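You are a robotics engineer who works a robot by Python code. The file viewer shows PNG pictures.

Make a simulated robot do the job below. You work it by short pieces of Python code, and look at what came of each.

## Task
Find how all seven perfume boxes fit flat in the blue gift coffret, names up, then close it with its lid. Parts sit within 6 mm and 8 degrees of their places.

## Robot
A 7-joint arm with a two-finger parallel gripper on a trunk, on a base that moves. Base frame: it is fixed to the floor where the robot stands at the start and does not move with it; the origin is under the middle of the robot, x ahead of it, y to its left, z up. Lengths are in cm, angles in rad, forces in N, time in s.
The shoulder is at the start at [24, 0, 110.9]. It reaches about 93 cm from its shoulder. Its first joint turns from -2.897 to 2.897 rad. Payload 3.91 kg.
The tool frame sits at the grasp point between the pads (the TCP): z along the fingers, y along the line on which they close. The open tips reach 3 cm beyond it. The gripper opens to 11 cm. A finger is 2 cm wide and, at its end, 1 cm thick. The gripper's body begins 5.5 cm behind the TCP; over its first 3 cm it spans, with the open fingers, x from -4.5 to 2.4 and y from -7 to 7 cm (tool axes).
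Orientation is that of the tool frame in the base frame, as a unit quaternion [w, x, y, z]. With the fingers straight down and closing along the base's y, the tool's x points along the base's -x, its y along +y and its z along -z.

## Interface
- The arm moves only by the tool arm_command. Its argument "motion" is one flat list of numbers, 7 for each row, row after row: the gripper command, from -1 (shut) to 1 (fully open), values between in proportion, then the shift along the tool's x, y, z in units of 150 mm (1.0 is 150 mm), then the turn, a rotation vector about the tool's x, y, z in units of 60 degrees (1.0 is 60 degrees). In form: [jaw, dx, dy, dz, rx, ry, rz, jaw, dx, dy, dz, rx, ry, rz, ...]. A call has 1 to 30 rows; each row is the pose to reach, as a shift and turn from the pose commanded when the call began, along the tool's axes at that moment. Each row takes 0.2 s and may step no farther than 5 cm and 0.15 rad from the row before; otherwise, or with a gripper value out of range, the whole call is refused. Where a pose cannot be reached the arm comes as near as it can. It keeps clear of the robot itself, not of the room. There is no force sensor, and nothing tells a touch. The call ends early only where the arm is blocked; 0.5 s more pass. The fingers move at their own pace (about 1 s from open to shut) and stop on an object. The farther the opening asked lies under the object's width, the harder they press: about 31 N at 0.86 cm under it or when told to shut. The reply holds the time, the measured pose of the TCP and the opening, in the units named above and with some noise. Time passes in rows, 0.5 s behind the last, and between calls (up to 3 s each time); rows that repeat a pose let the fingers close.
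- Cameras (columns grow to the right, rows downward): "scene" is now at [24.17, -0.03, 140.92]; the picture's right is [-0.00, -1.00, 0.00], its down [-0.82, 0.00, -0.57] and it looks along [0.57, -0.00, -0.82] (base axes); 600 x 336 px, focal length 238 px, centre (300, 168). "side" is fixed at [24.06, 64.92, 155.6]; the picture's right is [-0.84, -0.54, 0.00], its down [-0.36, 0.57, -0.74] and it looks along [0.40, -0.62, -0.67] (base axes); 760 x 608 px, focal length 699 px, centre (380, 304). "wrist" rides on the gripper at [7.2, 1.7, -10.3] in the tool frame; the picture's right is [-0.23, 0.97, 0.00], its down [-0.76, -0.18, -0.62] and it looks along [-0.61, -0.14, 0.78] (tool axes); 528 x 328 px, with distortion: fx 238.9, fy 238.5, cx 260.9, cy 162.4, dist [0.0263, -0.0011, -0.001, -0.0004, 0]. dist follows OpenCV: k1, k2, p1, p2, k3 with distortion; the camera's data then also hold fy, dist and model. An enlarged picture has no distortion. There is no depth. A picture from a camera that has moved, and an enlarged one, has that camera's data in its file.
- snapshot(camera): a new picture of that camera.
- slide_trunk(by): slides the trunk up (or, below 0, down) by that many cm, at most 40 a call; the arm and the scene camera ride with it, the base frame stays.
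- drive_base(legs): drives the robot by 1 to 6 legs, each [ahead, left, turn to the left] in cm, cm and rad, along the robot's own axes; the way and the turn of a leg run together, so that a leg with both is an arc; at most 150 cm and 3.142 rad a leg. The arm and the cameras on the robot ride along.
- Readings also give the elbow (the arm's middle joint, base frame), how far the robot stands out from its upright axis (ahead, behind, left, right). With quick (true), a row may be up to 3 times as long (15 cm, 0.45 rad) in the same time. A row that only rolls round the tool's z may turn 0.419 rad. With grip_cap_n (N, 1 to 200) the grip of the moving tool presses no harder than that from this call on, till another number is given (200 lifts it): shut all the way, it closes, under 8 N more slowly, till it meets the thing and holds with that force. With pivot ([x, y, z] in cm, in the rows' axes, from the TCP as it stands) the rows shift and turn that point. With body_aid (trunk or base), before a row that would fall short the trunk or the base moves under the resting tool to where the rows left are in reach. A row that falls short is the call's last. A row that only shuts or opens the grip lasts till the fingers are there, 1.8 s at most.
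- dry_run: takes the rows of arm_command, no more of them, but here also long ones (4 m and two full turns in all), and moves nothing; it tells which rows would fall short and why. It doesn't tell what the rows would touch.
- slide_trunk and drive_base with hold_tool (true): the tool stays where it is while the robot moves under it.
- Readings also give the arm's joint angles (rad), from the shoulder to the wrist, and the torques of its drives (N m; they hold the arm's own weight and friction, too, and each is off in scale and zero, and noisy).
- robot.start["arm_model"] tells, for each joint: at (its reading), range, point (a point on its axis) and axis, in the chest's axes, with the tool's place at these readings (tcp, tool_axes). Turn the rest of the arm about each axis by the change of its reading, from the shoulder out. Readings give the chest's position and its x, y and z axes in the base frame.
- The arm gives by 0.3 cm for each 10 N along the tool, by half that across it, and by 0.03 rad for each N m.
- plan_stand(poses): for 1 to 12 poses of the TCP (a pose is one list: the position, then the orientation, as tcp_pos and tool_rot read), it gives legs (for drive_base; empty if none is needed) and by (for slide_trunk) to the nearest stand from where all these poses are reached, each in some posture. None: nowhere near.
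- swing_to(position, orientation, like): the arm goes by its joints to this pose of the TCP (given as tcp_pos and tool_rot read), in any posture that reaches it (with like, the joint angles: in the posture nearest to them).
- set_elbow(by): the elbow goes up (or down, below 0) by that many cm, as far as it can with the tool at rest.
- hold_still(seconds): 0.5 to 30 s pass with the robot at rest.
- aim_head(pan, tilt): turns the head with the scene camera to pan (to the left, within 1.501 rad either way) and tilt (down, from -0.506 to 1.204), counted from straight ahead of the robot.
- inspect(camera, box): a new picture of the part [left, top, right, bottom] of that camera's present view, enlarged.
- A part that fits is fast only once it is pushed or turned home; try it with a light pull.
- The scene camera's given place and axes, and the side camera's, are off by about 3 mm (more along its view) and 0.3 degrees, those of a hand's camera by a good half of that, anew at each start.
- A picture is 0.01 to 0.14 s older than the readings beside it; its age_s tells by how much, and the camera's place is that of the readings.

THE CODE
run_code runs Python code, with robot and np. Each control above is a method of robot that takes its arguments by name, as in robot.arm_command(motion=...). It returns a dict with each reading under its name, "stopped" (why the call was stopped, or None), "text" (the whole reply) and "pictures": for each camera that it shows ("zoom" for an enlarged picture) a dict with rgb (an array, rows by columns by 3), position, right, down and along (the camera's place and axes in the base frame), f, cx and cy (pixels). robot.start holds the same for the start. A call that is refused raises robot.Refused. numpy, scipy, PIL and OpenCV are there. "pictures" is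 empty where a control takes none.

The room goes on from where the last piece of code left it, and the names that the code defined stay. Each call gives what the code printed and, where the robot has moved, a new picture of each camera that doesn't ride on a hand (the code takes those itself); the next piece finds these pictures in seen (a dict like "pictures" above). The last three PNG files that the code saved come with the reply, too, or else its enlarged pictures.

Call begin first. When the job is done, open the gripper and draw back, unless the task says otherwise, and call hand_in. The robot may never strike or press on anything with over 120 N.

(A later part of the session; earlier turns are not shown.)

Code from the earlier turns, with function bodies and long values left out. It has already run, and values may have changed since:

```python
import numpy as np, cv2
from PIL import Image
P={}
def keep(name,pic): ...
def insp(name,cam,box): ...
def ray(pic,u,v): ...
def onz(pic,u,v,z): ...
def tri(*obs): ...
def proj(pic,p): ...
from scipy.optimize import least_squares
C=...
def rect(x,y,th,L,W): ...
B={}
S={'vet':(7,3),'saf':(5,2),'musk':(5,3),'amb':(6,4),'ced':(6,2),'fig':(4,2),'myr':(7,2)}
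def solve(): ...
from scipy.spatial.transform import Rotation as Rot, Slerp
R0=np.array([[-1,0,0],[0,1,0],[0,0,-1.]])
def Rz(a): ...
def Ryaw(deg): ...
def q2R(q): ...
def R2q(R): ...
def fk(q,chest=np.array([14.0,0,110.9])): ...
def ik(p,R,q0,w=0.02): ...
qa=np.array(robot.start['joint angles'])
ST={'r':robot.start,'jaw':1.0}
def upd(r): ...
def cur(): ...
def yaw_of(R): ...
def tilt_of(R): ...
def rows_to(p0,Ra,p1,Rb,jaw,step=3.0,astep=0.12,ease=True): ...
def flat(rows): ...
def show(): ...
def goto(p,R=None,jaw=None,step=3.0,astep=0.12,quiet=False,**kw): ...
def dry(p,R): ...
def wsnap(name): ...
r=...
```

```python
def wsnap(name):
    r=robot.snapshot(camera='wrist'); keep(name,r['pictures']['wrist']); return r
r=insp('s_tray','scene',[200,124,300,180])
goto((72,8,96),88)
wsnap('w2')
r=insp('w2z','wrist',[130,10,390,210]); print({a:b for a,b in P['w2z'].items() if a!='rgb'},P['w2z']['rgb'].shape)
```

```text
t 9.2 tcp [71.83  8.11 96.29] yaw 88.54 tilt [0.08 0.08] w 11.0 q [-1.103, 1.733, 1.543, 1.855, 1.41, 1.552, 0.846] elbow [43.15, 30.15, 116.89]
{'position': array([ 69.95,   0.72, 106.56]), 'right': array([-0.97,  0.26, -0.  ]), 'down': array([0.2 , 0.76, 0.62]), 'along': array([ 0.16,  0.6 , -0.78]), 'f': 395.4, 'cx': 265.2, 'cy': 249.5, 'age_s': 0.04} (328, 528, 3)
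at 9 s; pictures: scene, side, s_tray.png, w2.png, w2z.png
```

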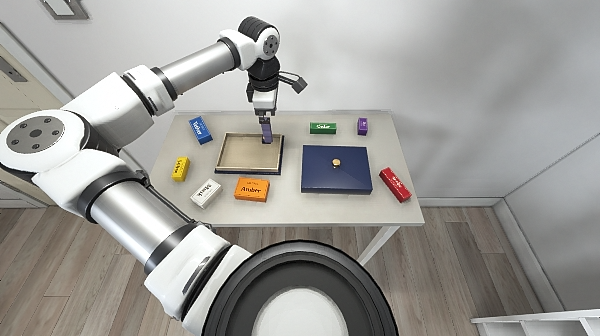

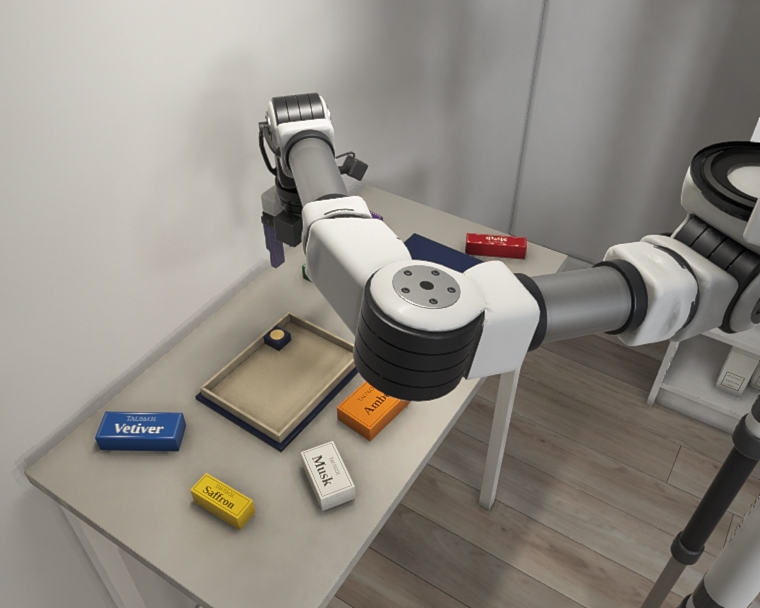

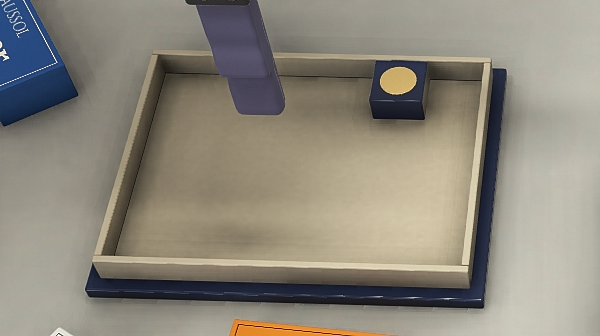

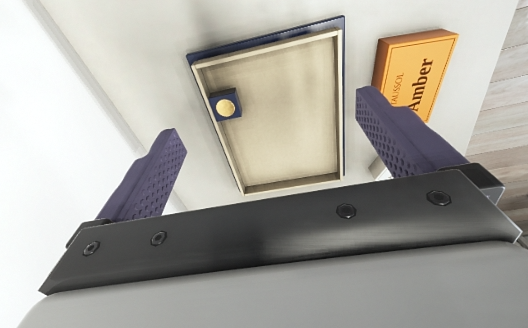

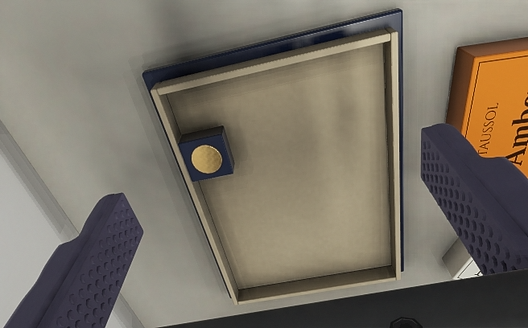

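```python
ST['cp']=np.array([71.85,8.01,96.26]); ST['cR']=Ryaw(88.2)
LOG=[]
def goto(p,R=None,jaw=None,step=3.0,astep=0.12,quiet=False,settle=0,**kw):
    if jaw is not None: ST['jaw']=jaw
    p0,Ra=ST['cp'],ST['cR']
    if R is None: R=Ra
    if np.isscalar(R): R=Ryaw(R)
    p=np.array(p,float)
    rows=rows_to(p0,Ra,p,R,ST['jaw'],step,astep)
    rows+= [rows[-1]]*settle
    assert len(rows)<=30,len(rows)
    r=upd(robot.arm_command(motion=flat(rows),**kw))
    if r.get('stopped'):
        ST['cp'],ST['cR']=cur(); print(r['text']); raise RuntimeError('stopped')
    ST['cp'],ST['cR']=p,R
    pm,Rm=cur(); e=pm-p; er=np.degrees(Rot.from_matrix(Rm@R.T).as_rotvec())
    LOG.append((p.copy(),R.copy(),e,er))
    if not quiet: print('t',r['time_s'],'cmd',p,'yaw %.1f'%yaw_of(R),'err',e,'rot err',er,'w',r['width'],'q7',r['joint angles'][6])
    return r
def dry(p,R):
    p0,Ra=ST['cp'],ST['cR']
    if np.isscalar(R): R=Ryaw(R)
    r=robot.dry_run(motion=flat(rows_to(p0,Ra,p,R,ST['jaw']))); print(r['text'])
def tray_pts(z=81.8): return np.array([[80.5,25.2,z],[64.6,25.8,z],[63.9,5.4,z],[79.7,4.8,z]])
def zoom_on(name,cam,pts,margin=6,minw=None,save=True):
    if cam=='wrist':
        full=robot.snapshot(camera='wrist')['pictures']['wrist']
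    else: full=robot.start['pictures'][cam] if cam=='side' else ST.get('scene',robot.start['pictures']['scene'])
    uv=proj(full,np.array(pts)); H,W=full['rgb'].shape[:2]
    lo=uv.min(0)-margin; hi=uv.max(0)+margin; c=(lo+hi)/2
    w=max(hi[0]-lo[0],(hi[1]-lo[1])*W/H,W/6); w=min(w,W); h=w*H/W
    c[0]=np.clip(c[0],w/2,W-w/2); c[1]=np.clip(c[1],h/2,H-h/2)
    r=robot.inspect(camera=cam,box=[int(round(c[0]-w/2)),int(round(c[1]-h/2)),int(round(c[0]+w/2)),int(round(c[1]+h/2))])
    pic=r['pictures']['zoom']; pic['cam']=cam; pic['cmd']=(ST['cp'].copy(),ST['cR'].copy()); pic['meas']=cur(); pic['width']=ST['r']['width']
    P[name]=pic
    if save: Image.fromarray(pic['rgb']).save(name+'.png')
    return pic
CAL=[]
for i,(p,ps) in enumerate([((72,9,92),88),((74,8,92),88),((72,6,94),88),((69,12,93),45),((68,14,93),0),((67,16,92),0),((76,12,93),135),((76,16,93),178)]):
    goto(p,ps,settle=1)
    zoom_on('cal%d'%i,'wrist',tray_pts(),save=i in(0,4,7)); CAL.append('cal%d'%i)
```

```text
t 10.0 cmd [72.  9. 92.] yaw 88.0 err [ 0.02  0.04 -0.03] rot err [ 0.    0.   -0.11] w 11.0 q7 0.873
t 10.9 cmd [74.  8. 92.] yaw 88.0 err [ 0.01  0.12 -0.13] rot err [ 0.    0.   -0.11] w 11.0 q7 0.881
t 11.7 cmd [72.  6. 94.] yaw 88.0 err [-0.08  0.01 -0.08] rot err [ 0.08 -0.08 -0.11] w 11.0 q7 0.805
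t 13.9 cmd [69. 12. 93.] yaw 45.0 err [ 0.15 -0.1  -0.05] rot err [ 0.11  0.04 -0.08] w 11.0 q7 1.656
t 16.0 cmd [68. 14. 93.] yaw 0.0 err [ 0.11 -0.13 -0.02] rot err [-0.11 -0.11 -0.11] w 11.0 q7 2.475
t 16.9 cmd [67. 16. 92.] yaw 0.0 err [ 0.15  0.04 -0.07] rot err [ 0.   -0.11 -0.11] w 11.0 q7 2.517
t 21.8 cmd [76. 12. 93.] yaw 135.0 err [0.08 0.06 0.16] rot err [-0.11  0.04 -0.18] w 11.0 q7 0.18
t 23.9 cmd [76. 16. 93.] yaw 178.0 err [0.1  0.05 0.02] rot err [0.23 0.23 0.05] w 11.0 q7 -0.478
at 24 s; pictures: scene, side, cal0.png, cal4.png, cal7.png
```

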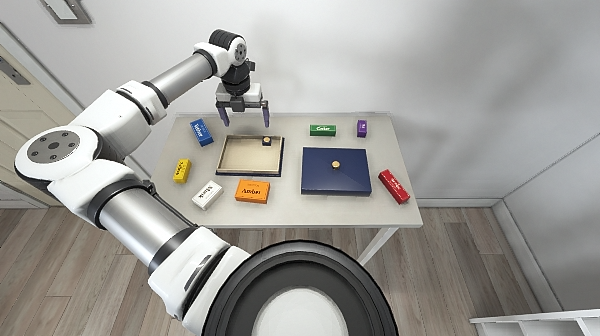

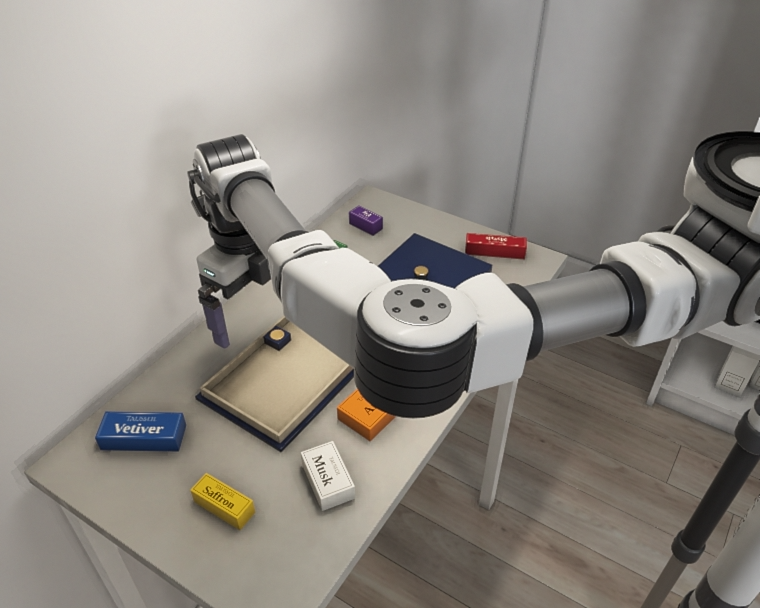

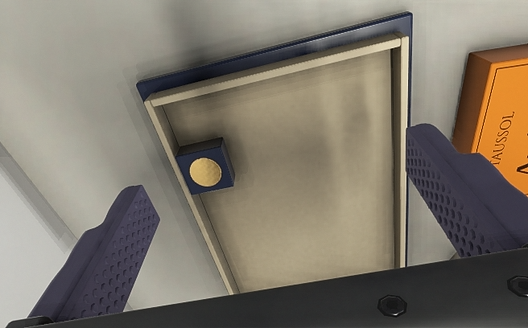

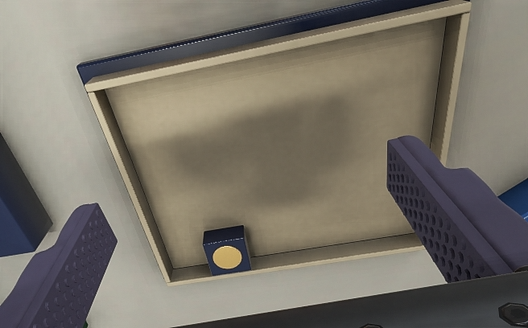

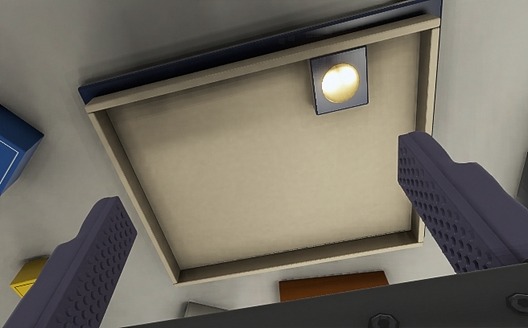

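```python
from scipy.ndimage import map_coordinates, gaussian_filter, gaussian_filter1d
def camR(pic): 
    M=np.stack([pic['right'],pic['down'],pic['along']],1); U,_,Vt=np.linalg.svd(M); return U@Vt
def mkcam(pic,pos,R):
    return dict(position=np.array(pos),right=R[:,0],down=R[:,1],along=R[:,2],f=pic['f'],cx=pic['cx'],cy=pic['cy'],rgb=pic['rgb'])
def perturb(pic,d):
    return mkcam(pic,np.array(pic['position'])+d[:3],Rot.from_rotvec(np.radians(d[3:6])).as_matrix()@camR(pic))
def occluded(o,pts,boxes,eps=0.06):
    # boxes: (centre,R,half)
    occ=np.zeros(len(pts),bool)
    for c,R,h in boxes:
        oo=(o-c)@R; d=(pts-c)@R-oo; h=np.array(h)
        with np.errstate(divide='ignore',invalid='ignore'):
            t1=(-h-oo)/d;t2=(h-oo)/d
        tn=np.minimum(t1,t2).max(1);tf=np.maximum(t1,t2).min(1)
        L=np.linalg.norm(d,axis=1)
        occ|=(np.minimum(tf,1)-np.maximum(tn,0))*L>eps
    return occ
def grip_boxes(p,R,w,m=0.25):
    out=[]
    for s in(1,-1):
        out.append((p+R@np.array([0,s*(w/2+0.5),1.5]),R,(1+m,0.5+m,1.5+m)))
        out.append((p+R@np.array([0,s*(w/2+0.9),-3]),R,(1.2+m,0.9+m,3.5)))
    out.append((p+R@np.array([-1.05,0,-9.3]),R,(3.45+m,7.3,4+m)))
    return out
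def find_edges(cam,segs,occ,rad,spacing=5,sig=0.8,trim=0.25,minstr=2.0):
    img=cam['rgb'].astype(float); H,W=img.shape[:2]; obs=[]
    ss=np.arange(-rad-3,rad+3.01,0.25)
    for i,(A,Bp,kind) in enumerate(segs):
        if ((A-cam['position'])@cam['along']<2) or ((Bp-cam['position'])@cam['along']<2): continue
        a,b=proj(cam,np.array([A,Bp])); Lp=np.linalg.norm(b-a); L=np.linalg.norm(Bp-A)
        if Lp<8 or L<2.2*trim: continue
        n=int(min(max(Lp/spacing,3),60)); ts=np.linspace(trim/L,1-trim/L,n)
        X=A+ts[:,None]*(Bp-A); uv=proj(cam,X)
        ok=~occluded(cam['position'],X,occ)&(uv[:,0]>rad+4)&(uv[:,0]<W-rad-5)&(uv[:,1]>rad+4)&(uv[:,1]<H-rad-5)
        t=(b-a)/Lp; nr=np.array([-t[1],t[0]])
        for j in np.where(ok)[0]:
            g=uv[j]+ss[:,None,None]*nr+np.arange(-2,3)[None,:,None]*t
            pr=np.stack([map_coordinates(img[...,c],[g[...,1]-PIX0,g[...,0]-PIX0],order=1,mode='nearest').mean(1) for c in range(3)],1)
            if kind=='step': sc=np.linalg.norm(gaussian_filter1d(pr,sig*4,axis=0,order=1),axis=1)*4
            else:
                sc=gaussian_filter1d(pr.sum(1)/1.73,sig*4,order=2)*16
                if kind=='light': sc=-sc
            m=np.abs(ss)<=rad; k=np.argmax(np.where(m,sc,-1e9))
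            if sc[k]<minstr or abs(ss[k])>rad-0.3: continue
            de=sc[k-1]-2*sc[k]+sc[k+1]; off=0.5*(sc[k-1]-sc[k+1])/de if de<0 else 0
            obs.append((i,*(uv[j]+(ss[k]+off*0.25)*nr),sc[k]))
    return np.array(obs).reshape(-1,4)
PIX0=0.5
def edge_res(cam,segs,obs):
    if len(obs)==0: return np.zeros(0)
    E=proj(cam,np.array([x for s in segs for x in s[:2]])).reshape(-1,2,2)
    i=obs[:,0].astype(int); a=E[i,0]; t=E[i,1]-a; t/=np.linalg.norm(t,axis=1)[:,None]
    d=obs[:,1:3]-a
    return -d[:,0]*t[:,1]+d[:,1]*t[:,0]
def overlay(cam,segs,obs=None,name=None,s=2):
    im=cv2.resize(cam['rgb'],None,fx=s,fy=s,interpolation=cv2.INTER_CUBIC)
    for A,Bp,k in segs:
        if ((A-cam['position'])@cam['along']<2) or ((Bp-cam['position'])@cam['along']<2): continue
        a,b=(proj(cam,np.array([A,Bp]))*s-0.5)*16
        cv2.line(im,tuple(int(x) for x in a),tuple(int(x) for x in b),(0,255,0) if k=='step' else (0,255,255),1,cv2.LINE_AA,4)
    if obs is not None:
        for o in obs: cv2.circle(im,tuple(int(x) for x in (o[1:3]*s-0.5)*16),20,(255,0,0),-1,cv2.LINE_AA,4)
    if name: Image.fromarray(im).save(name+'.png')
    return im
# tray params
TN=['x','y','th','a','b','t','zw','zf','ao','bo','zb','zt','bx','by0','by1','zk']
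T=dict(x=72.1,y=15.3,th=-2.2,a=6.85,b=9.15,t=0.4,zw=81.85,zf=80.1,ao=7.95,bo=10.2,zb=80.0,zt=79.45,bx=3.85,by0=-6.0,by1=-3.1,zk=81.85)
def loop(pts,kind): return [(pts[i],pts[(i+1)%4],kind) for i in range(4)]
def tray_model(T):
    R=Rz(np.radians(T['th'])); o=np.array([T['x'],T['y'],0])
    def rc(x0,x1,y0,y1,z): return np.array([[x1,y1,z],[x1,y0,z],[x0,y0,z],[x0,y1,z]])@R.T+o
    def bx(x0,x1,y0,y1,z0,z1): return (np.array([(x0+x1)/2,(y0+y1)/2,(z0+z1)/2])@R.T+o,R,(abs(x1-x0)/2,abs(y1-y0)/2,(z1-z0)/2))
    a,b,t=T['a'],T['b'],T['t']
    segs=loop(rc(-a,a,-b,b,T['zw']),'step')+loop(rc(-a-t,a+t,-b-t,b+t,T['zw']),'step')+loop(rc(-a,a,-b,b,T['zf']),'dark')
    segs+=loop(rc(-a-t,a+t,-b-t,b+t,T['zb']),'step')
    segs+=loop(rc(-T['ao'],T['ao'],-T['bo'],T['bo'],T['zb']),'step')+loop(rc(-T['ao'],T['ao'],-T['bo'],T['bo'],T['zt']),'step')
    segs+=loop(rc(T['bx'],a-0.05,T['by0'],T['by1'],T['zk']),'step')+loop(rc(T['bx'],a-0.05,T['by0'],T['by1'],T['zf']),'step')
    occ=[bx(a,a+t,-b-t,b+t,T['zb'],T['zw']),bx(-a-t,-a,-b-t,b+t,T['zb'],T['zw']),bx(-a,a,b,b+t,T['zb'],T['zw']),bx(-a,a,-b-t,-b,T['zb'],T['zw']),
         bx(-T['ao'],T['ao'],-T['bo'],T['bo'],T['zt'],T['zb']),bx(T['bx'],a,T['by0'],T['by1'],T['zf'],T['zk'])]
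    return segs,occ
segs,occ=tray_model(T)
overlay(P['a'],segs,name='o1',s=1.5); overlay(P['cal4'],segs,name='o2'); overlay(P['cal7'],segs,name='o3')
```

```text
at 24 s; pictures: o1.png, o2.png, o3.png
```

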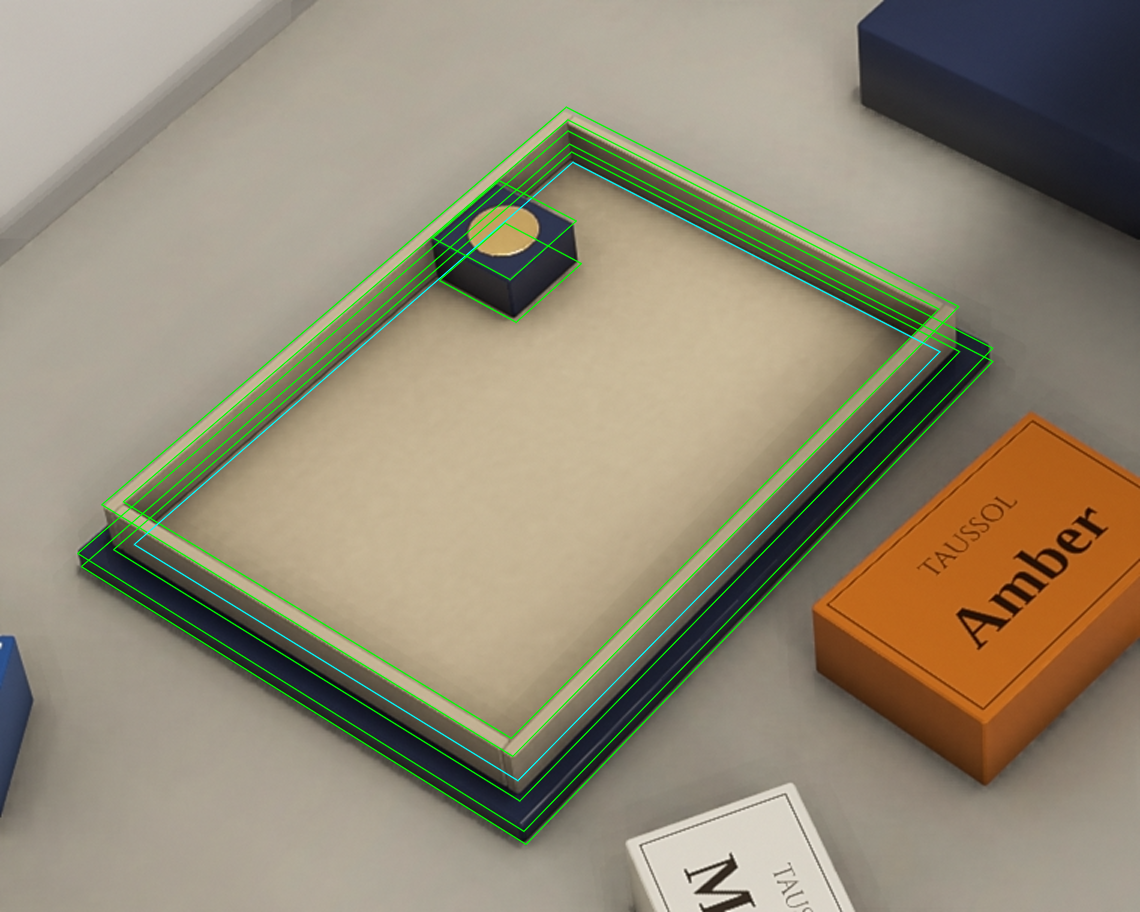

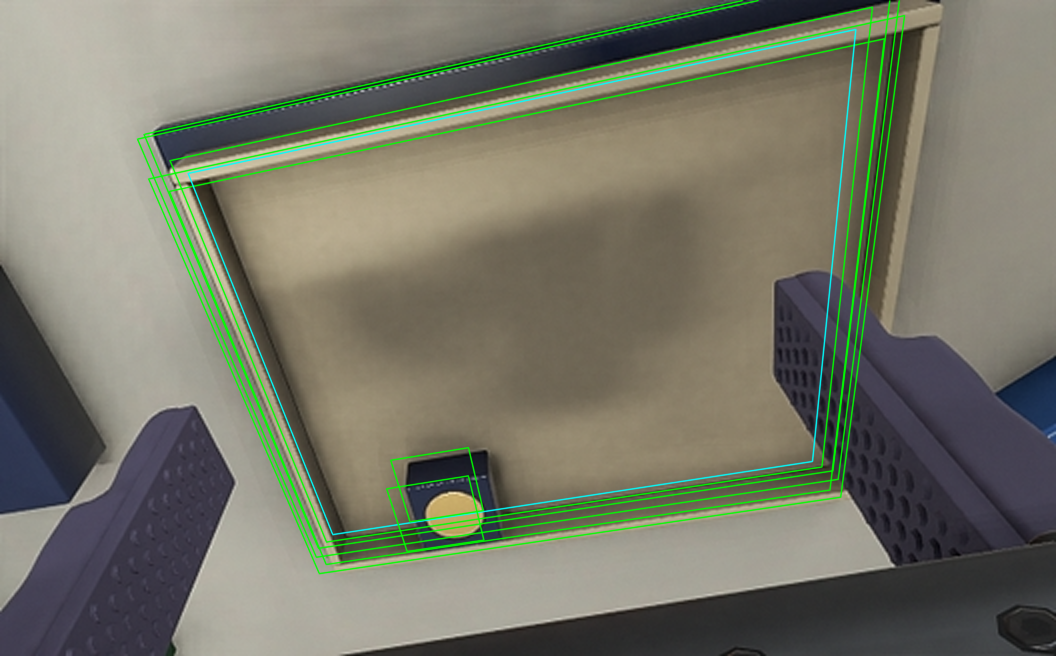

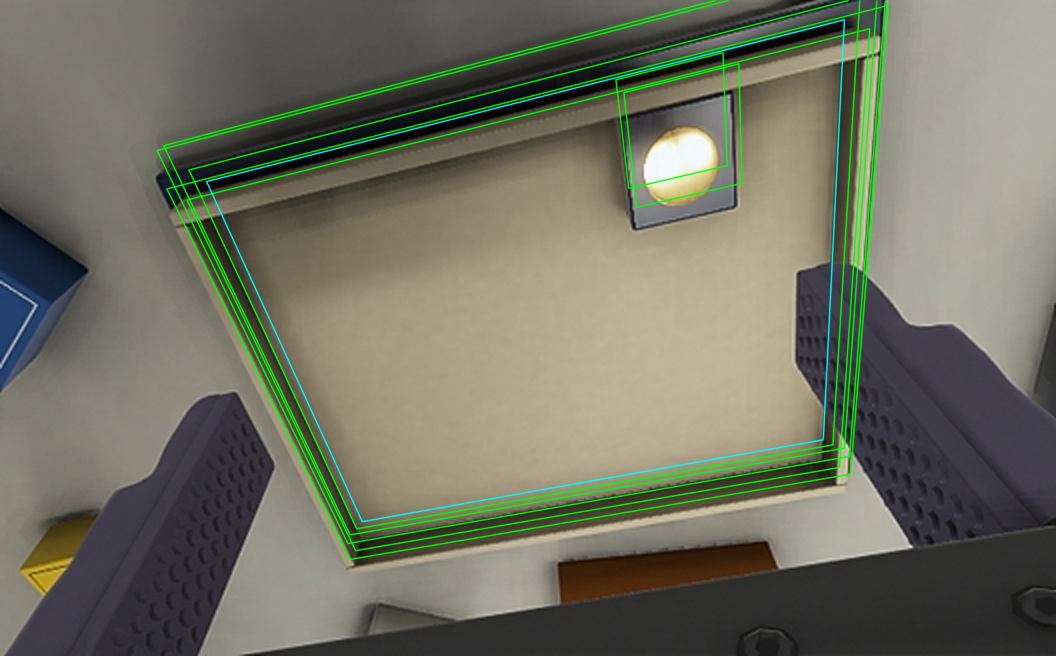

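```python
def coarse(pic,segs,occ,rng=1.0,st=0.1,zr=None):
    img=gaussian_filter(pic['rgb'].astype(float),(1.2,1.2,0)); gy,gx=np.gradient(img,axis=(0,1)); H,W=img.shape[:2]
    X=[];N=[]
    for A,Bp,k in segs:
        if k!='step':continue
        n=max(3,int(np.linalg.norm(Bp-A)/0.6)); x=A+np.linspace(.05,.95,n)[:,None]*(Bp-A); x=x[~occluded(pic['position'],x,occ)]
        a,b=proj(pic,np.array([A,Bp])); t=(b-a)/np.linalg.norm(b-a)
        X+=list(x);N+=[[-t[1],t[0]]]*len(x)
    X=np.array(X);N=np.array(N); best=(-1,None)
    g=np.arange(-rng,rng+1e-6,st); gz=g if zr is None else np.arange(-zr,zr+1e-6,st)
    for dz in gz:
      for dx in g:
        D=np.stack([np.full_like(g,dx),g,np.full_like(g,dz)],1)
        uv=proj(pic,(X[None]+D[:,None]).reshape(-1,3)).reshape(len(g),-1,2); u=np.floor(uv[...,0]).astype(int);v=np.floor(uv[...,1]).astype(int)
        ok=(u>=0)&(u<W)&(v>=0)&(v<H); u=u.clip(0,W-1);v=v.clip(0,H-1)
        s=(np.sqrt(np.linalg.norm(gx[v,u]*N[None,:,0,None]+gy[v,u]*N[None,:,1,None],axis=2))*ok).sum(1)
        k=s.argmax()
        if s[k]>best[0]: best=(s[k],D[k])
    return best[1]
def hand_occ(pic):
    if 'cmd' not in pic: return []
    return grip_boxes(pic['meas'][0],pic['meas'][1],pic['width'])
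for n in CAL:
    print(n,coarse(P[n],segs,occ+hand_occ(P[n]),1.2))
print(coarse(P['s_tray'],segs,occ,1.2,zr=0))
```

```text
cal0 [-0.4  0.6  0.3]
cal1 [-0.5  0.7  0.1]
cal2 [-0.7  0.7  0.3]
cal3 [-0.4  0.7  0.3]
cal4 [-0.1  0.7  0.3]
cal5 [-0.1  0.7  0.2]
cal6 [-0.5  0.4  0.1]
cal7 [-0.6  0.2  0.2]
[0.  0.3 0. ]
at 24 s; pictures: none, as the robot has not moved
```

```python
# nominal mount
Ms=[];ts=[]
for n in CAL:
    p,R=P[n]['meas']; Ms.append(R.T@camR(P[n])); ts.append(R.T@(P[n]['position']-p))
MR0=Rot.from_matrix(Ms).mean().as_matrix(); Mt0=np.mean(ts,0); print(Mt0,np.std(ts,0))
def tool_of(pic):
    R=camR(pic)@MR0.T; return np.array(pic['position'])-R@Mt0,R
def wcam(pic,mount,d=np.zeros(6),tool=None):
    p,R=tool_of(pic) if tool is None else tool
    p=p+d[:3]; R=Rot.from_rotvec(np.radians(d[3:])).as_matrix()@R
    return mkcam(pic,p+R@(Mt0+mount[:3]),R@Rot.from_rotvec(np.radians(mount[3:])).as_matrix()@MR0)
T0=dict(T); T1=dict(T); T1['x']-=0.4;T1['y']+=0.55
for k in ['zw','zf','zb','zt','zk']: T1[k]+=0.2
init={'cal0':[-0.4,0.6,0.3],'cal1':[-0.5,0.7,0.1],'cal2':[-0.7,0.7,0.3],'cal3':[-0.4,0.7,0.3],'cal4':[-.1,.7,.3],'cal5':[-.1,.7,.2],'cal6':[-.5,.4,.1],'cal7':[-.6,.2,.2]}
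sh=np.array([-0.4,0.55,0.2])
x=np.r_[[T1[k] for k in TN],np.zeros(6),sh,0,0,0,sh-[0,.3,0],0,0,0,np.concatenate([np.r_[sh-init[n],0,0,0] for n in CAL])]
def unpack(x):
    Tt=dict(zip(TN,x[:16])); cams={}
    for n in ['a','z_c1','z_c2']: cams[n]=perturb(P[n],x[22:28])
    cams['s_tray']=perturb(P['s_tray'],x[28:34])
    for i,n in enumerate(CAL): cams[n]=wcam(P[n],x[16:22],x[34+6*i:40+6*i])
    return Tt,cams
for it,rad in enumerate([4,3,2.5,2,2]):
    Tt,cams=unpack(x); segs,occ=tray_model(Tt)
    OB={n:find_edges(c,segs,occ+hand_occ(P[n]),rad*(1.5 if n.startswith('z_') else 1),spacing=8) for n,c in cams.items()}
    def f(x):
        Tt,cams=unpack(x); segs,_=tray_model(Tt); r=[]
        for n,c in cams.items():
            e=edge_res(c,segs,OB[n])/(1.5 if n.startswith('z_') else 1); r.append(np.sign(e)*np.sqrt(np.log1p((e/0.7)**2))*0.6)
        r+=[x[16:19]/0.17,x[19:22]/0.17,x[22:28]/0.3,x[28:34]/0.3,x[34:]/np.tile([.08,.08,.08,.12,.12,.12],len(CAL))]
        return np.concatenate(r)
    x=least_squares(f,x,max_nfev=15).x
Tt,cams=unpack(x); segs,occ=tray_model(Tt)
print({k:round(float(v),2) for k,v in Tt.items()}); print('mount',x[16:22],'side',x[22:28],'scene',x[28:34])
for i,n in enumerate(CAL):
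    p,R=tool_of(P[n]); pc,Rc=P[n]['cmd']; d=x[34+6*i:40+6*i]
    print(n,'true-meas',d,'meas-cmd',p-pc,np.degrees(Rot.from_matrix(R@Rc.T).as_rotvec()),len(OB[n]),np.median(np.abs(edge_res(cams[n],segs,OB[n]))).round(2))
overlay(cams['z_c1'],segs,OB['z_c1'],name='o1',s=1.5); overlay(cams['cal4'],segs,OB['cal4'],name='o2'); overlay(cams['cal1'],segs,OB['cal1'],name='o3')
XB=x.copy()
```

```text
[  7.29   1.73 -10.28] [0.07 0.08 0.12]
{'x': 71.81, 'y': 15.78, 'th': -2.23, 'a': 6.83, 'b': 9.08, 't': 0.37, 'zw': 82.23, 'zf': 80.74, 'ao': 7.89, 'bo': 10.15, 'zb': 80.73, 'zt': 80.01, 'bx': 3.83, 'by0': -5.92, 'by1': -3.1, 'zk': 82.27}
mount [ 0.06 -0.18  0.01  0.11  0.    0.01] side [ 0.06  0.22  0.11  0.03  0.01 -0.1 ] scene [ 0.2  -0.07 -0.08  0.25  0.03  0.13]
cal0 true-meas [-0.1  -0.01  0.09  0.03  0.04  0.02] meas-cmd [ 0.16  0.02 -0.14] [-0.04 -0.04 -0.19] 302 0.13
cal1 true-meas [-0.08  0.    0.07  0.01  0.03  0.03] meas-cmd [ 0.11  0.08 -0.13] [ 0.06 -0.07 -0.17] 271 0.15
cal2 true-meas [ 0.12 -0.03 -0.04  0.02 -0.06  0.04] meas-cmd [-0.12  0.    0.03] [ 0.   -0.15 -0.19] 319 0.16
cal3 true-meas [ 0.04  0.    0.04 -0.02 -0.02 -0.01] meas-cmd [ 0.18  0.   -0.  ] [ 0.12  0.02 -0.13] 226 0.16
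cal4 true-meas [-0.02 -0.01 -0.08 -0.03 -0.03  0.04] meas-cmd [ 0.17 -0.08  0.07] [-0.02 -0.04 -0.06] 432 0.17
cal5 true-meas [ 0.02 -0.05 -0.08 -0.02  0.01 -0.08] meas-cmd [ 0.12 -0.    0.02] [ 0.07 -0.11  0.05] 347 0.15
cal6 true-meas [-0.07  0.02  0.05  0.    0.02  0.01] meas-cmd [ 0.18 -0.04 -0.08] [-0.06  0.05 -0.12] 254 0.15
cal7 true-meas [ 0.08  0.05 -0.04 -0.01 -0.07 -0.05] meas-cmd [ 0.02 -0.09  0.04] [0.19 0.28 0.06] 378 0.2
at 24 s; pictures: o1.png, o2.png, o3.png
```

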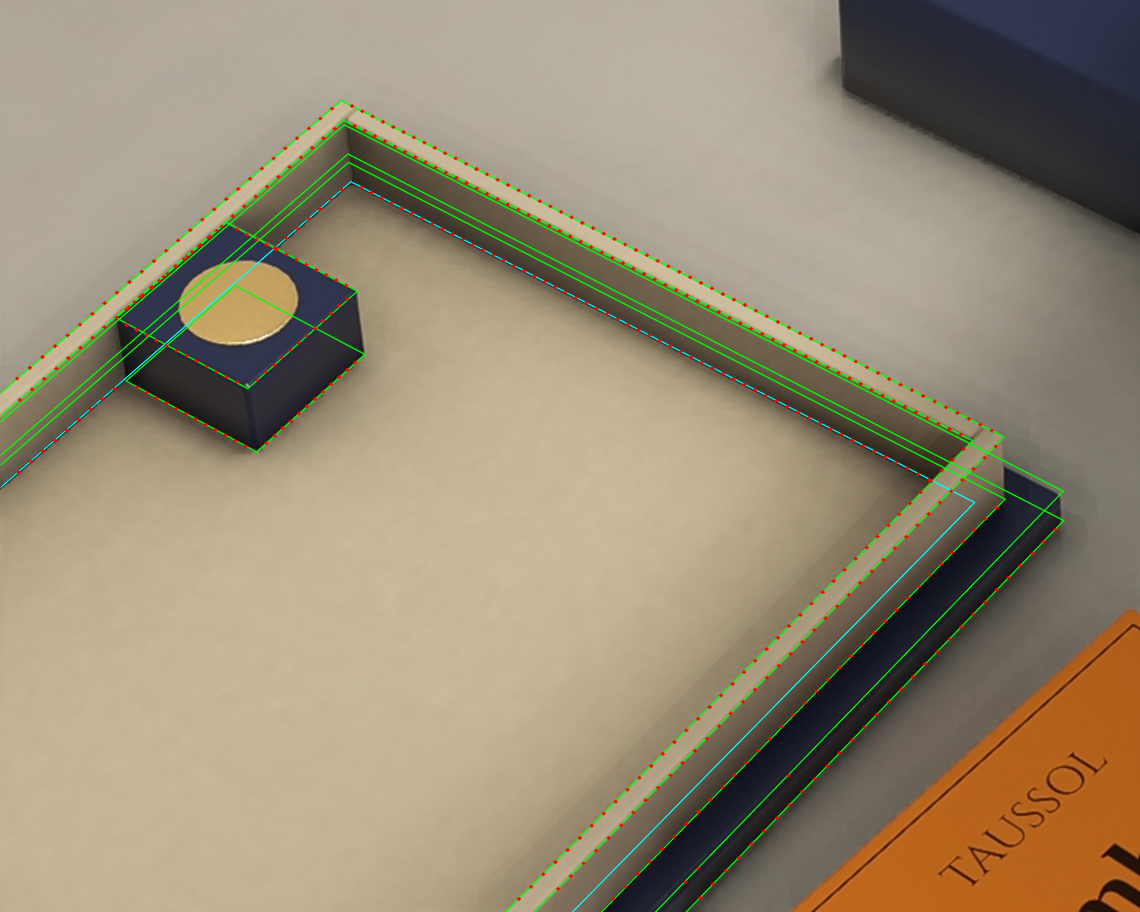

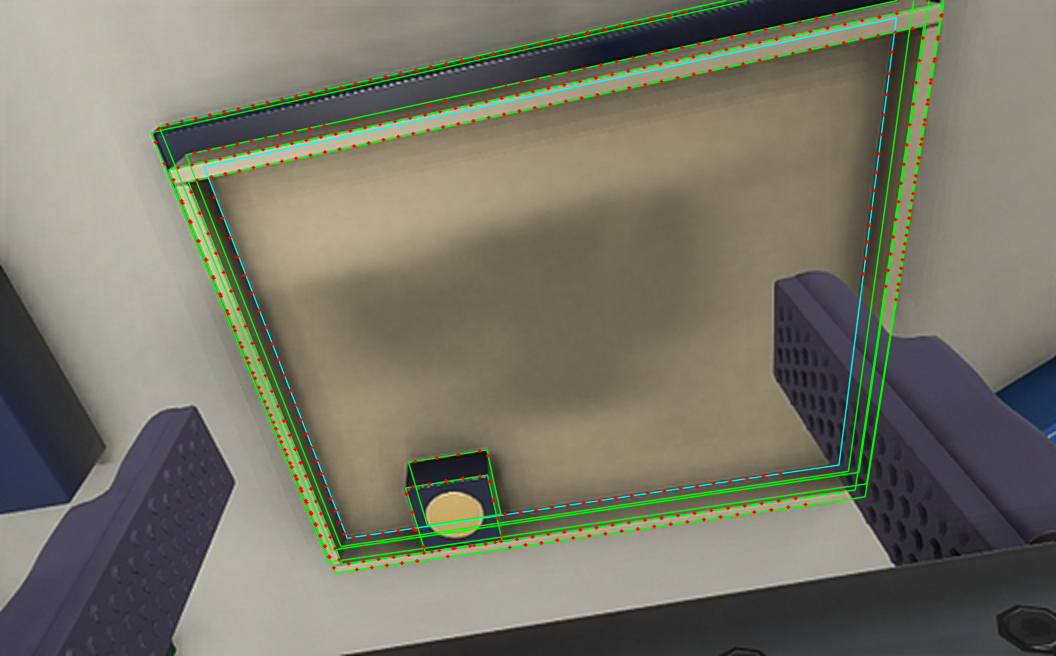

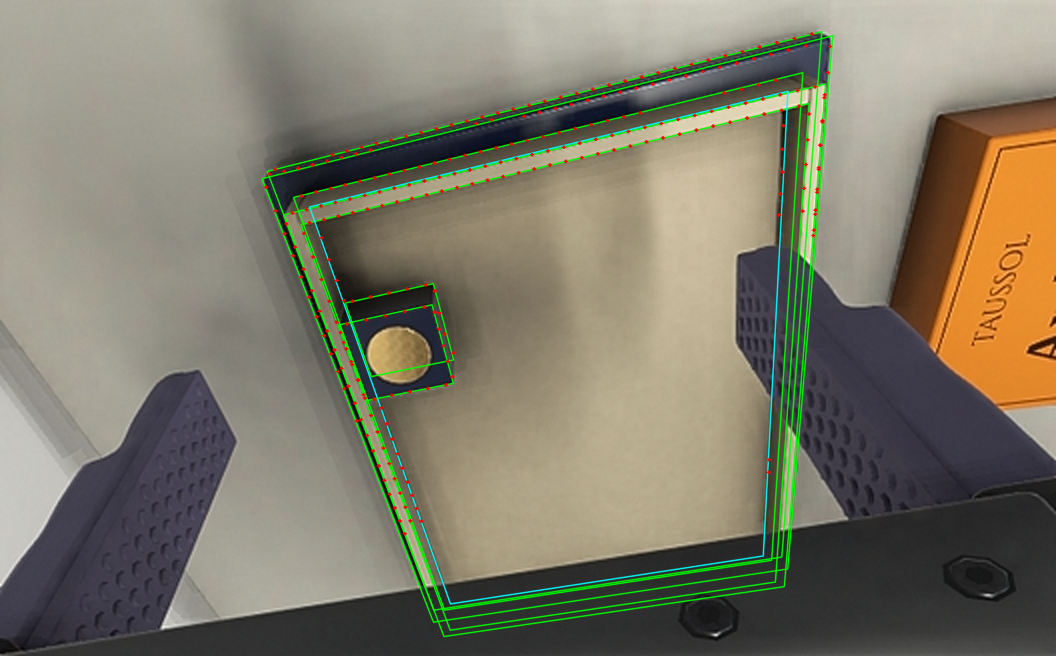

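```python
T=dict(Tt); MOUNT=XB[16:22].copy(); DSIDE=XB[22:28].copy(); DSCENE=XB[28:34].copy(); ZT=80.0
DIM={k:np.array([S[k][0]*1.5-0.15,S[k][1]*1.5-0.15,2.6]) for k in S}
INS={k:0.22 for k in S}
KIND={'vet':'light','ced':'light','fig':'light','myr':'light','saf':'dark','musk':'dark','amb':'dark'}
def box_model(k,pose,dim=None,ins=None):
    # pose: x,y,z(bottom),rx,ry,yaw (deg); long axis = local x
    L,W,H=DIM[k] if dim is None else dim; ins=INS[k] if ins is None else ins
    if np.isscalar(ins): ins=(ins,ins)
    R=Rot.from_rotvec(np.radians([pose[3],pose[4],0])).as_matrix()@Rz(np.radians(pose[5])); o=np.array(pose[:3],float)
    def rc(a,b,z): return np.array([[a,b,z],[a,-b,z],[-a,-b,z],[-a,b,z]])@R.T+o
    e=0.02
    t=rc(L/2-e,W/2-e,H-e); b=rc(L/2-e,W/2-e,e)
    segs=loop(t,'step')+loop(b,'step')+[(t[i],b[i],'step') for i in range(4)]+loop(rc(L/2-ins[0],W/2-ins[1],H),KIND[k])
    return segs,[(o+R@[0,0,H/2],R,(L/2-e-0.005,W/2-e-0.005,H/2-e-0.005))]
def rob(e,s=0.7): return np.sign(e)*np.sqrt(np.log1p((e/s)**2))*0.6
BP={}
for k,(top,bot) in C.items():
    cam=perturb(P['z_'+k],DSIDE)
    q=np.array([onz(cam,u,v,ZT+2.6) for u,v in top])[:,:2].mean(0)
    x=np.array([q[0],q[1],np.degrees(B[k][2]),*DIM[k],0.22,0.22])
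    mod=lambda x: box_model(k,[x[0],x[1],ZT,0,0,x[2]],x[3:6],x[6:8])
    for rad in [5,4,3]:
        sg,oc=mod(x); ob=find_edges(cam,sg,oc,rad,spacing=8)
        s=least_squares(lambda x:rob(edge_res(cam,mod(x)[0],ob)),x); x=s.x
    print(k,x,DIM[k],len(ob),np.median(np.abs(edge_res(cam,mod(x)[0],ob))).round(2))
    BP[k]=np.array([x[0],x[1],ZT,0,0,x[2]])
sc0=robot.start['pictures']['scene']
print('wall/floor',onz(sc0,440,206,0),onz(sc0,495,205,0),onz(sc0,60,206,0))
p,R=ST['cp'],ST['cR']
pic=zoom_on('fing','side',[p+R@[0,-6,3],p+R@[0,-6,-3]],margin=20,save=False)
cam=perturb(pic,DSIDE)
def fseg(p,R,w):
    sg=[]
    for s in (1,-1):
        pts=np.array([[1,s*w/2,3],[1,s*(w/2+1),3],[-1,s*(w/2+1),3],[-1,s*w/2,3]])@R.T+p
        sg+=loop(pts,'step')+[(q,q-R[:,2]*3,'step') for q in pts]
    return sg
overlay(cam,fseg(p,R,11),name='o1',s=1.5)
ST['scene']=robot.snapshot(camera='scene')['pictures']['scene']
pic=zoom_on('fing2','scene',[p+R@[0,-6,3],p+R@[0,6,-3]],margin=10,save=False)
overlay(perturb(pic,DSCENE),fseg(p,R,11),name='o2',s=2)
pic=zoom_on('fing3','wrist',[p+R@[0,5.5,3],p+R@[0,6,0]],margin=10,save=False)
overlay(wcam(pic,MOUNT),fseg(*tool_of(pic),11),name='o3',s=2)
```

```text
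vet [81.25 34.12 31.47 10.42  4.41  2.63  0.32  0.32] [10.35  4.35  2.6 ] 429 0.35
saf [65.1  36.24  0.94  7.42  2.89  2.68  0.3   0.31] [7.35 2.85 2.6 ] 307 0.17
musk [ 56.66  26.42 -33.63   7.43   4.42   2.63   0.33   0.32] [7.35 4.35 2.6 ] 344 0.11
amb [57.87 13.76 82.97  8.93  5.92  2.61  0.3   0.33] [8.85 5.85 2.6 ] 392 0.4
ced [81.8  -7.77 87.75  8.87  2.94  2.61  0.21  0.33] [8.85 2.85 2.6 ] 225 0.38
fig [ 82.57 -21.43  -7.57   5.86   2.88   2.68   0.3    0.3 ] [5.85 2.85 2.6 ] 166 0.24
myr [ 59.4  -27.35  24.73  10.4    3.08   2.6    0.3    0.4 ] [10.35  2.85  2.6 ] 284 0.2
wall/floor [ 90.97 -91.18   0.  ] [  91.52 -127.2     0.  ] [ 92.08 155.38   0.  ]
at 24 s; pictures: o1.png, o2.png, o3.png
```

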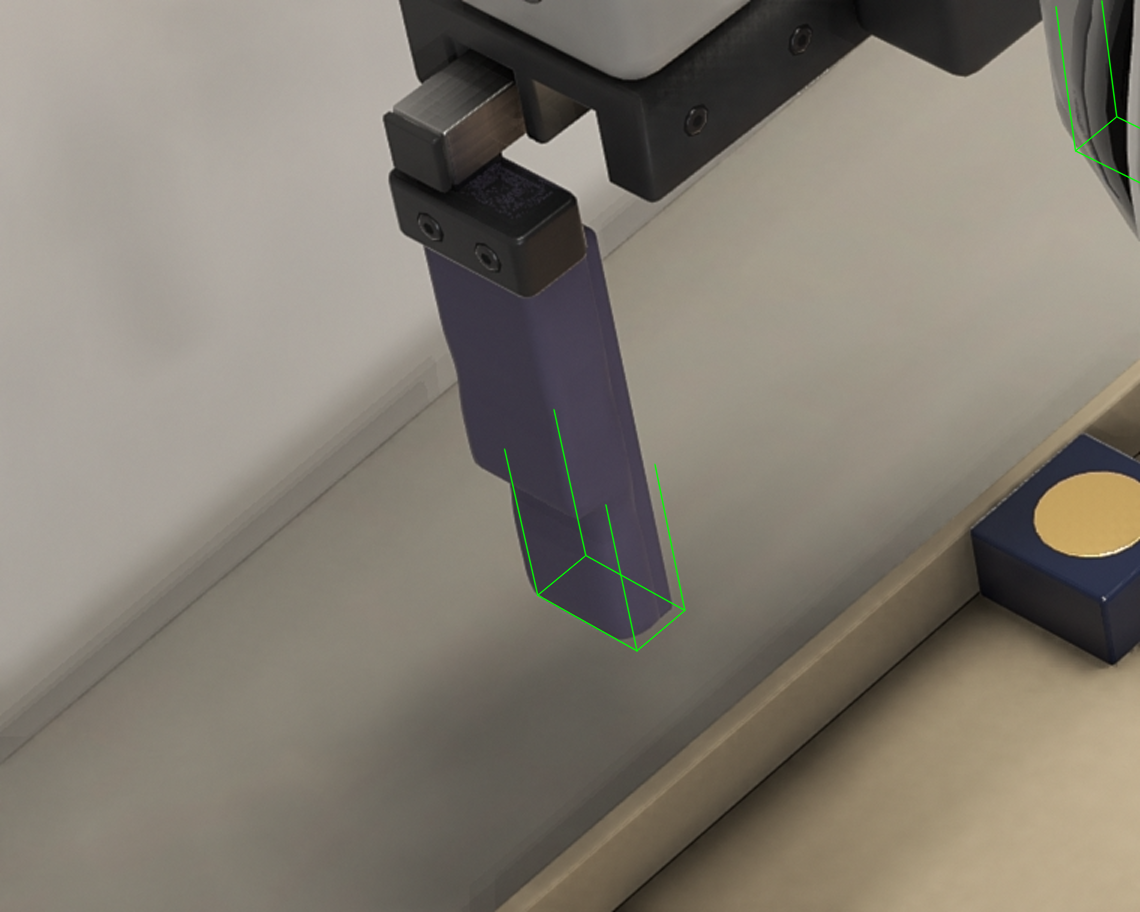

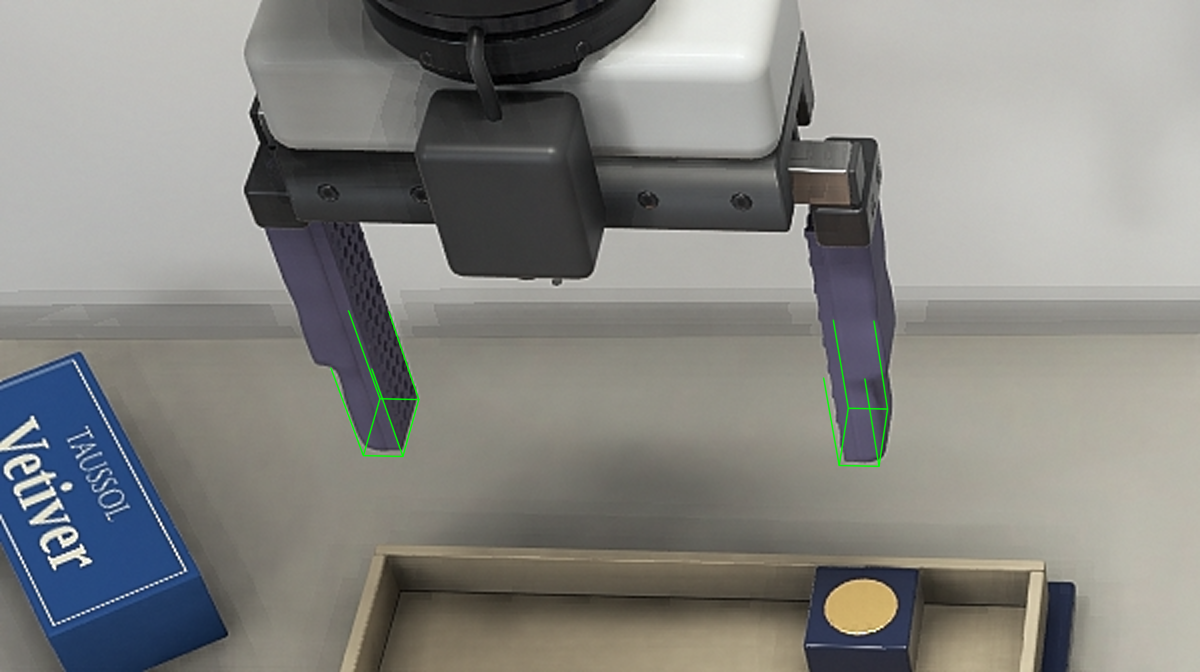

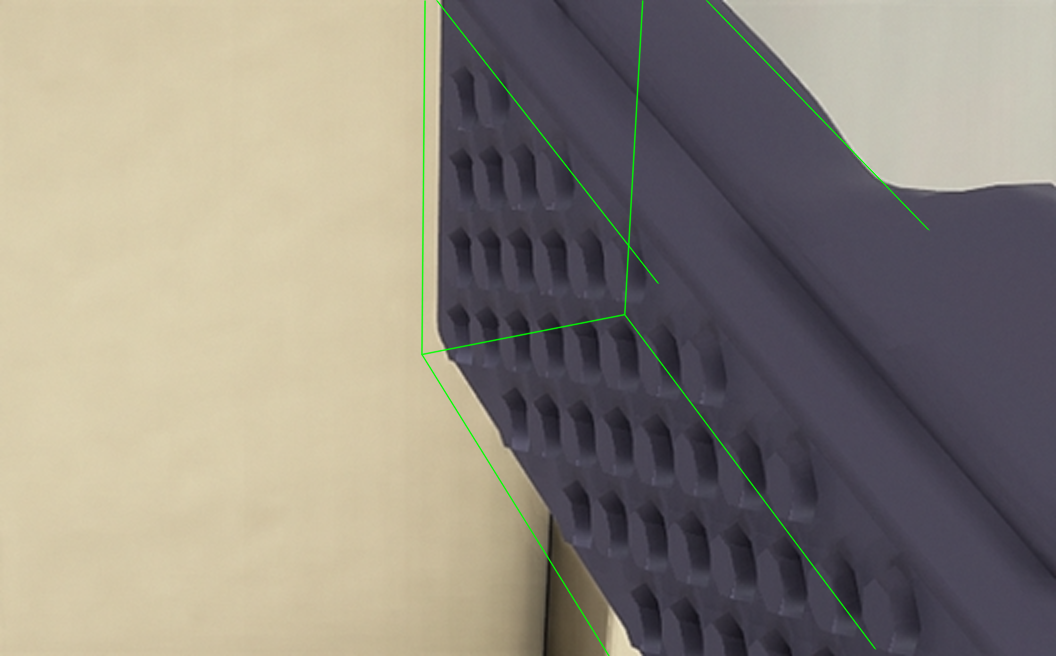

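```python
DIM={k:np.array([S[k][0]*1.5-0.1,S[k][1]*1.5-0.1,2.6]) for k in S}
INS={k:0.31 for k in S}
def jawv(w): return float(np.clip(w/11*2-1,-1,1))
def box_pts(k,pose): 
    sg,_=box_model(k,pose); return np.array([s[0] for s in sg[:8]])
def coarse_box(cam,k,pose,occ,rng=0.6):
    sg,oc=box_model(k,pose); return coarse(cam,sg,oc+occ,rng,0.05,zr=0)
def locate(k,name='o1',free_dim=False):
    pic=zoom_on('loc','wrist',box_pts(k,BP[k]),margin=14,save=False)
    cam=wcam(pic,MOUNT,tool=pic['cmd']); ho=grip_boxes(*pic['cmd'],pic['width'])
    pose=BP[k].copy(); pose[:3]+=coarse_box(cam,k,pose,ho)
    x=np.r_[pose[[0,1,2,5]],DIM[k],INS[k]]
    mod=lambda x: box_model(k,[x[0],x[1],x[2],0,0,x[3]],x[4:7],x[7])
    for rad in [7,4,3,2.5]:
        sg,oc=mod(x); ob=find_edges(cam,sg,oc+ho,rad,spacing=6)
        x=least_squares(lambda x:np.r_[rob(edge_res(cam,mod(x)[0],ob)),(x[2]-ZT)/0.1,(x[4:]-np.r_[DIM[k],INS[k]])/(0.1 if free_dim else 0.002)],x).x
    print(k,'fit',x,'was',BP[k],len(ob),np.median(np.abs(edge_res(cam,mod(x)[0],ob))).round(2))
    overlay(cam,mod(x)[0],ob,name=name)
    BP[k]=np.array([x[0],x[1],x[2],0,0,x[3]])
    return BP[k]
goto((70,5,96),100)
b=BP['myr']
goto((b[0],b[1],94),b[5],jaw=jawv(6))
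goto((b[0],b[1],87.5),b[5],settle=1)
locate('myr',free_dim=True)
```

```text
t 27.1 cmd [70.  5. 96.] yaw 100.0 err [-0.08 -0.03  0.  ] rot err [ 0.24  0.1  -0.02] w 11.0 q7 0.536
t 30.4 cmd [ 59.4  -27.35  94.  ] yaw 24.7 err [-0.09  0.03 -0.09] rot err [0.34 0.07 0.1 ] w 5.96 q7 1.051
t 31.9 cmd [ 59.4  -27.35  87.5 ] yaw 24.7 err [-0.01 -0.05 -0.02] rot err [0.34 0.07 0.23] w 5.96 q7 1.045
myr fit [ 59.31 -27.28  79.99  24.63  10.39   2.89   2.58   0.32] was [ 59.4  -27.35  80.     0.     0.    24.73] 274 0.25
at 32 s; pictures: scene, side, o1.png
```

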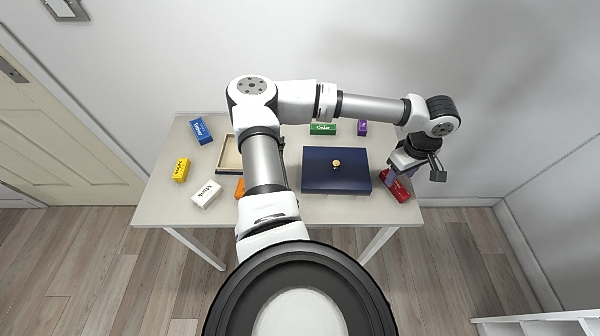

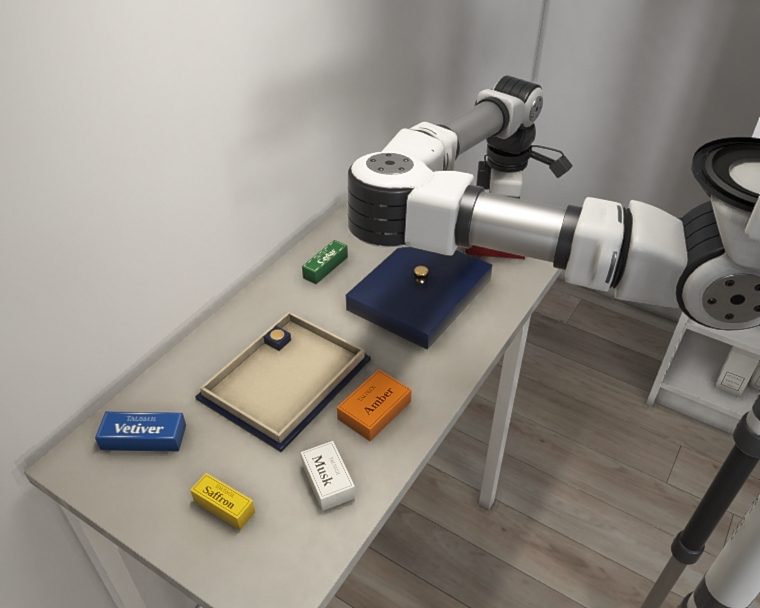

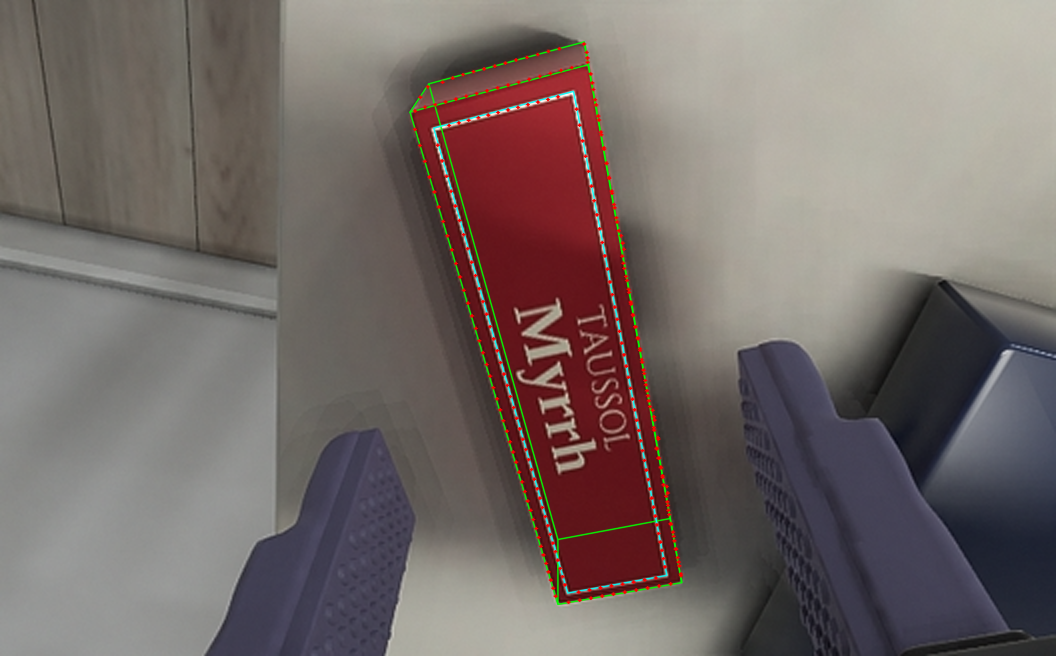

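```python
def setjaw(w=None,n=3,cap=None):
    ST['jaw']=-1.0 if w is None else jawv(w)
    kw={} if cap is None else dict(grip_cap_n=cap)
    r=upd(robot.arm_command(motion=flat([[ST['jaw'],0,0,0,0,0,0]]*n),**kw)); print('width',r['width']); return r
HELD={}
def pose_to_T(pose): return np.array(pose[:3],float),Rot.from_rotvec(np.radians([pose[3],pose[4],0])).as_matrix()@Rz(np.radians(pose[5]))
def T_to_pose(o,R):
    z=R[:,2]; ax=np.cross([0,0,1.],z); s=np.linalg.norm(ax); rv=ax/s*np.arcsin(s) if s>1e-9 else ax
    M=Rot.from_rotvec(rv).as_matrix().T@R
    return np.r_[o,np.degrees(rv[:2]),np.degrees(np.arctan2(M[1,0],M[0,0]))]
def set_held(k,pose,tool):
    o,R=pose_to_T(pose); p,Rt=tool; HELD.update(k=k,t=Rt.T@(o-p),R=Rt.T@R)
def held_pose(tool):
    p,Rt=tool; return T_to_pose(p+Rt@HELD['t'],Rt@HELD['R'])
def inhand(name='o1'):
    k=HELD['k']; tool=(ST['cp'],ST['cR']); pose=held_pose(tool)
    pic=zoom_on('ih','wrist',box_pts(k,pose),margin=10,save=False)
    cam=wcam(pic,MOUNT,tool=tool); ho=grip_boxes(*tool,pic['width'])
    x=pose.copy(); x[:3]+=coarse_box(cam,k,pose,ho,0.4)
    for rad in [8,5,3,2.5]:
        sg,oc=box_model(k,x); ob=find_edges(cam,sg,oc+ho,rad,spacing=6)
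        x=least_squares(lambda x:np.r_[rob(edge_res(cam,box_model(k,x)[0],ob)),(x-pose)/[.5,.5,.2,2,2,3]],x).x
    overlay(cam,box_model(k,x)[0],ob,name=name)
    set_held(k,x,tool)
    print('in hand',k,'change',x-pose,'t',HELD['t'],len(ob),np.median(np.abs(edge_res(cam,box_model(k,x)[0],ob))).round(2))
b=BP['myr']
goto((b[0],b[1],84.7),b[5],step=1.0,settle=1)
setjaw(None,n=4,cap=20)
set_held('myr',b,(ST['cp'],ST['cR']))
goto((b[0],b[1],87),step=1.0)
inhand()
```

```text
t 33.3 cmd [ 59.31 -27.28  84.7 ] yaw 24.6 err [-0.    0.08 -0.14] rot err [0.34 0.07 0.33] w 5.96 q7 1.044
width 2.84
t 37.2 cmd [ 59.31 -27.28  87.  ] yaw 24.6 err [ 0.18 -0.15 -0.1 ] rot err [ 0.25 -0.06 -0.14] w 2.84 q7 1.051
in hand myr change [-0.02 -0.02  0.15 -0.32  0.04  0.17] t [ 0.02 -0.01  4.56] 165 0.18
at 37 s; pictures: scene, side, o1.png
```

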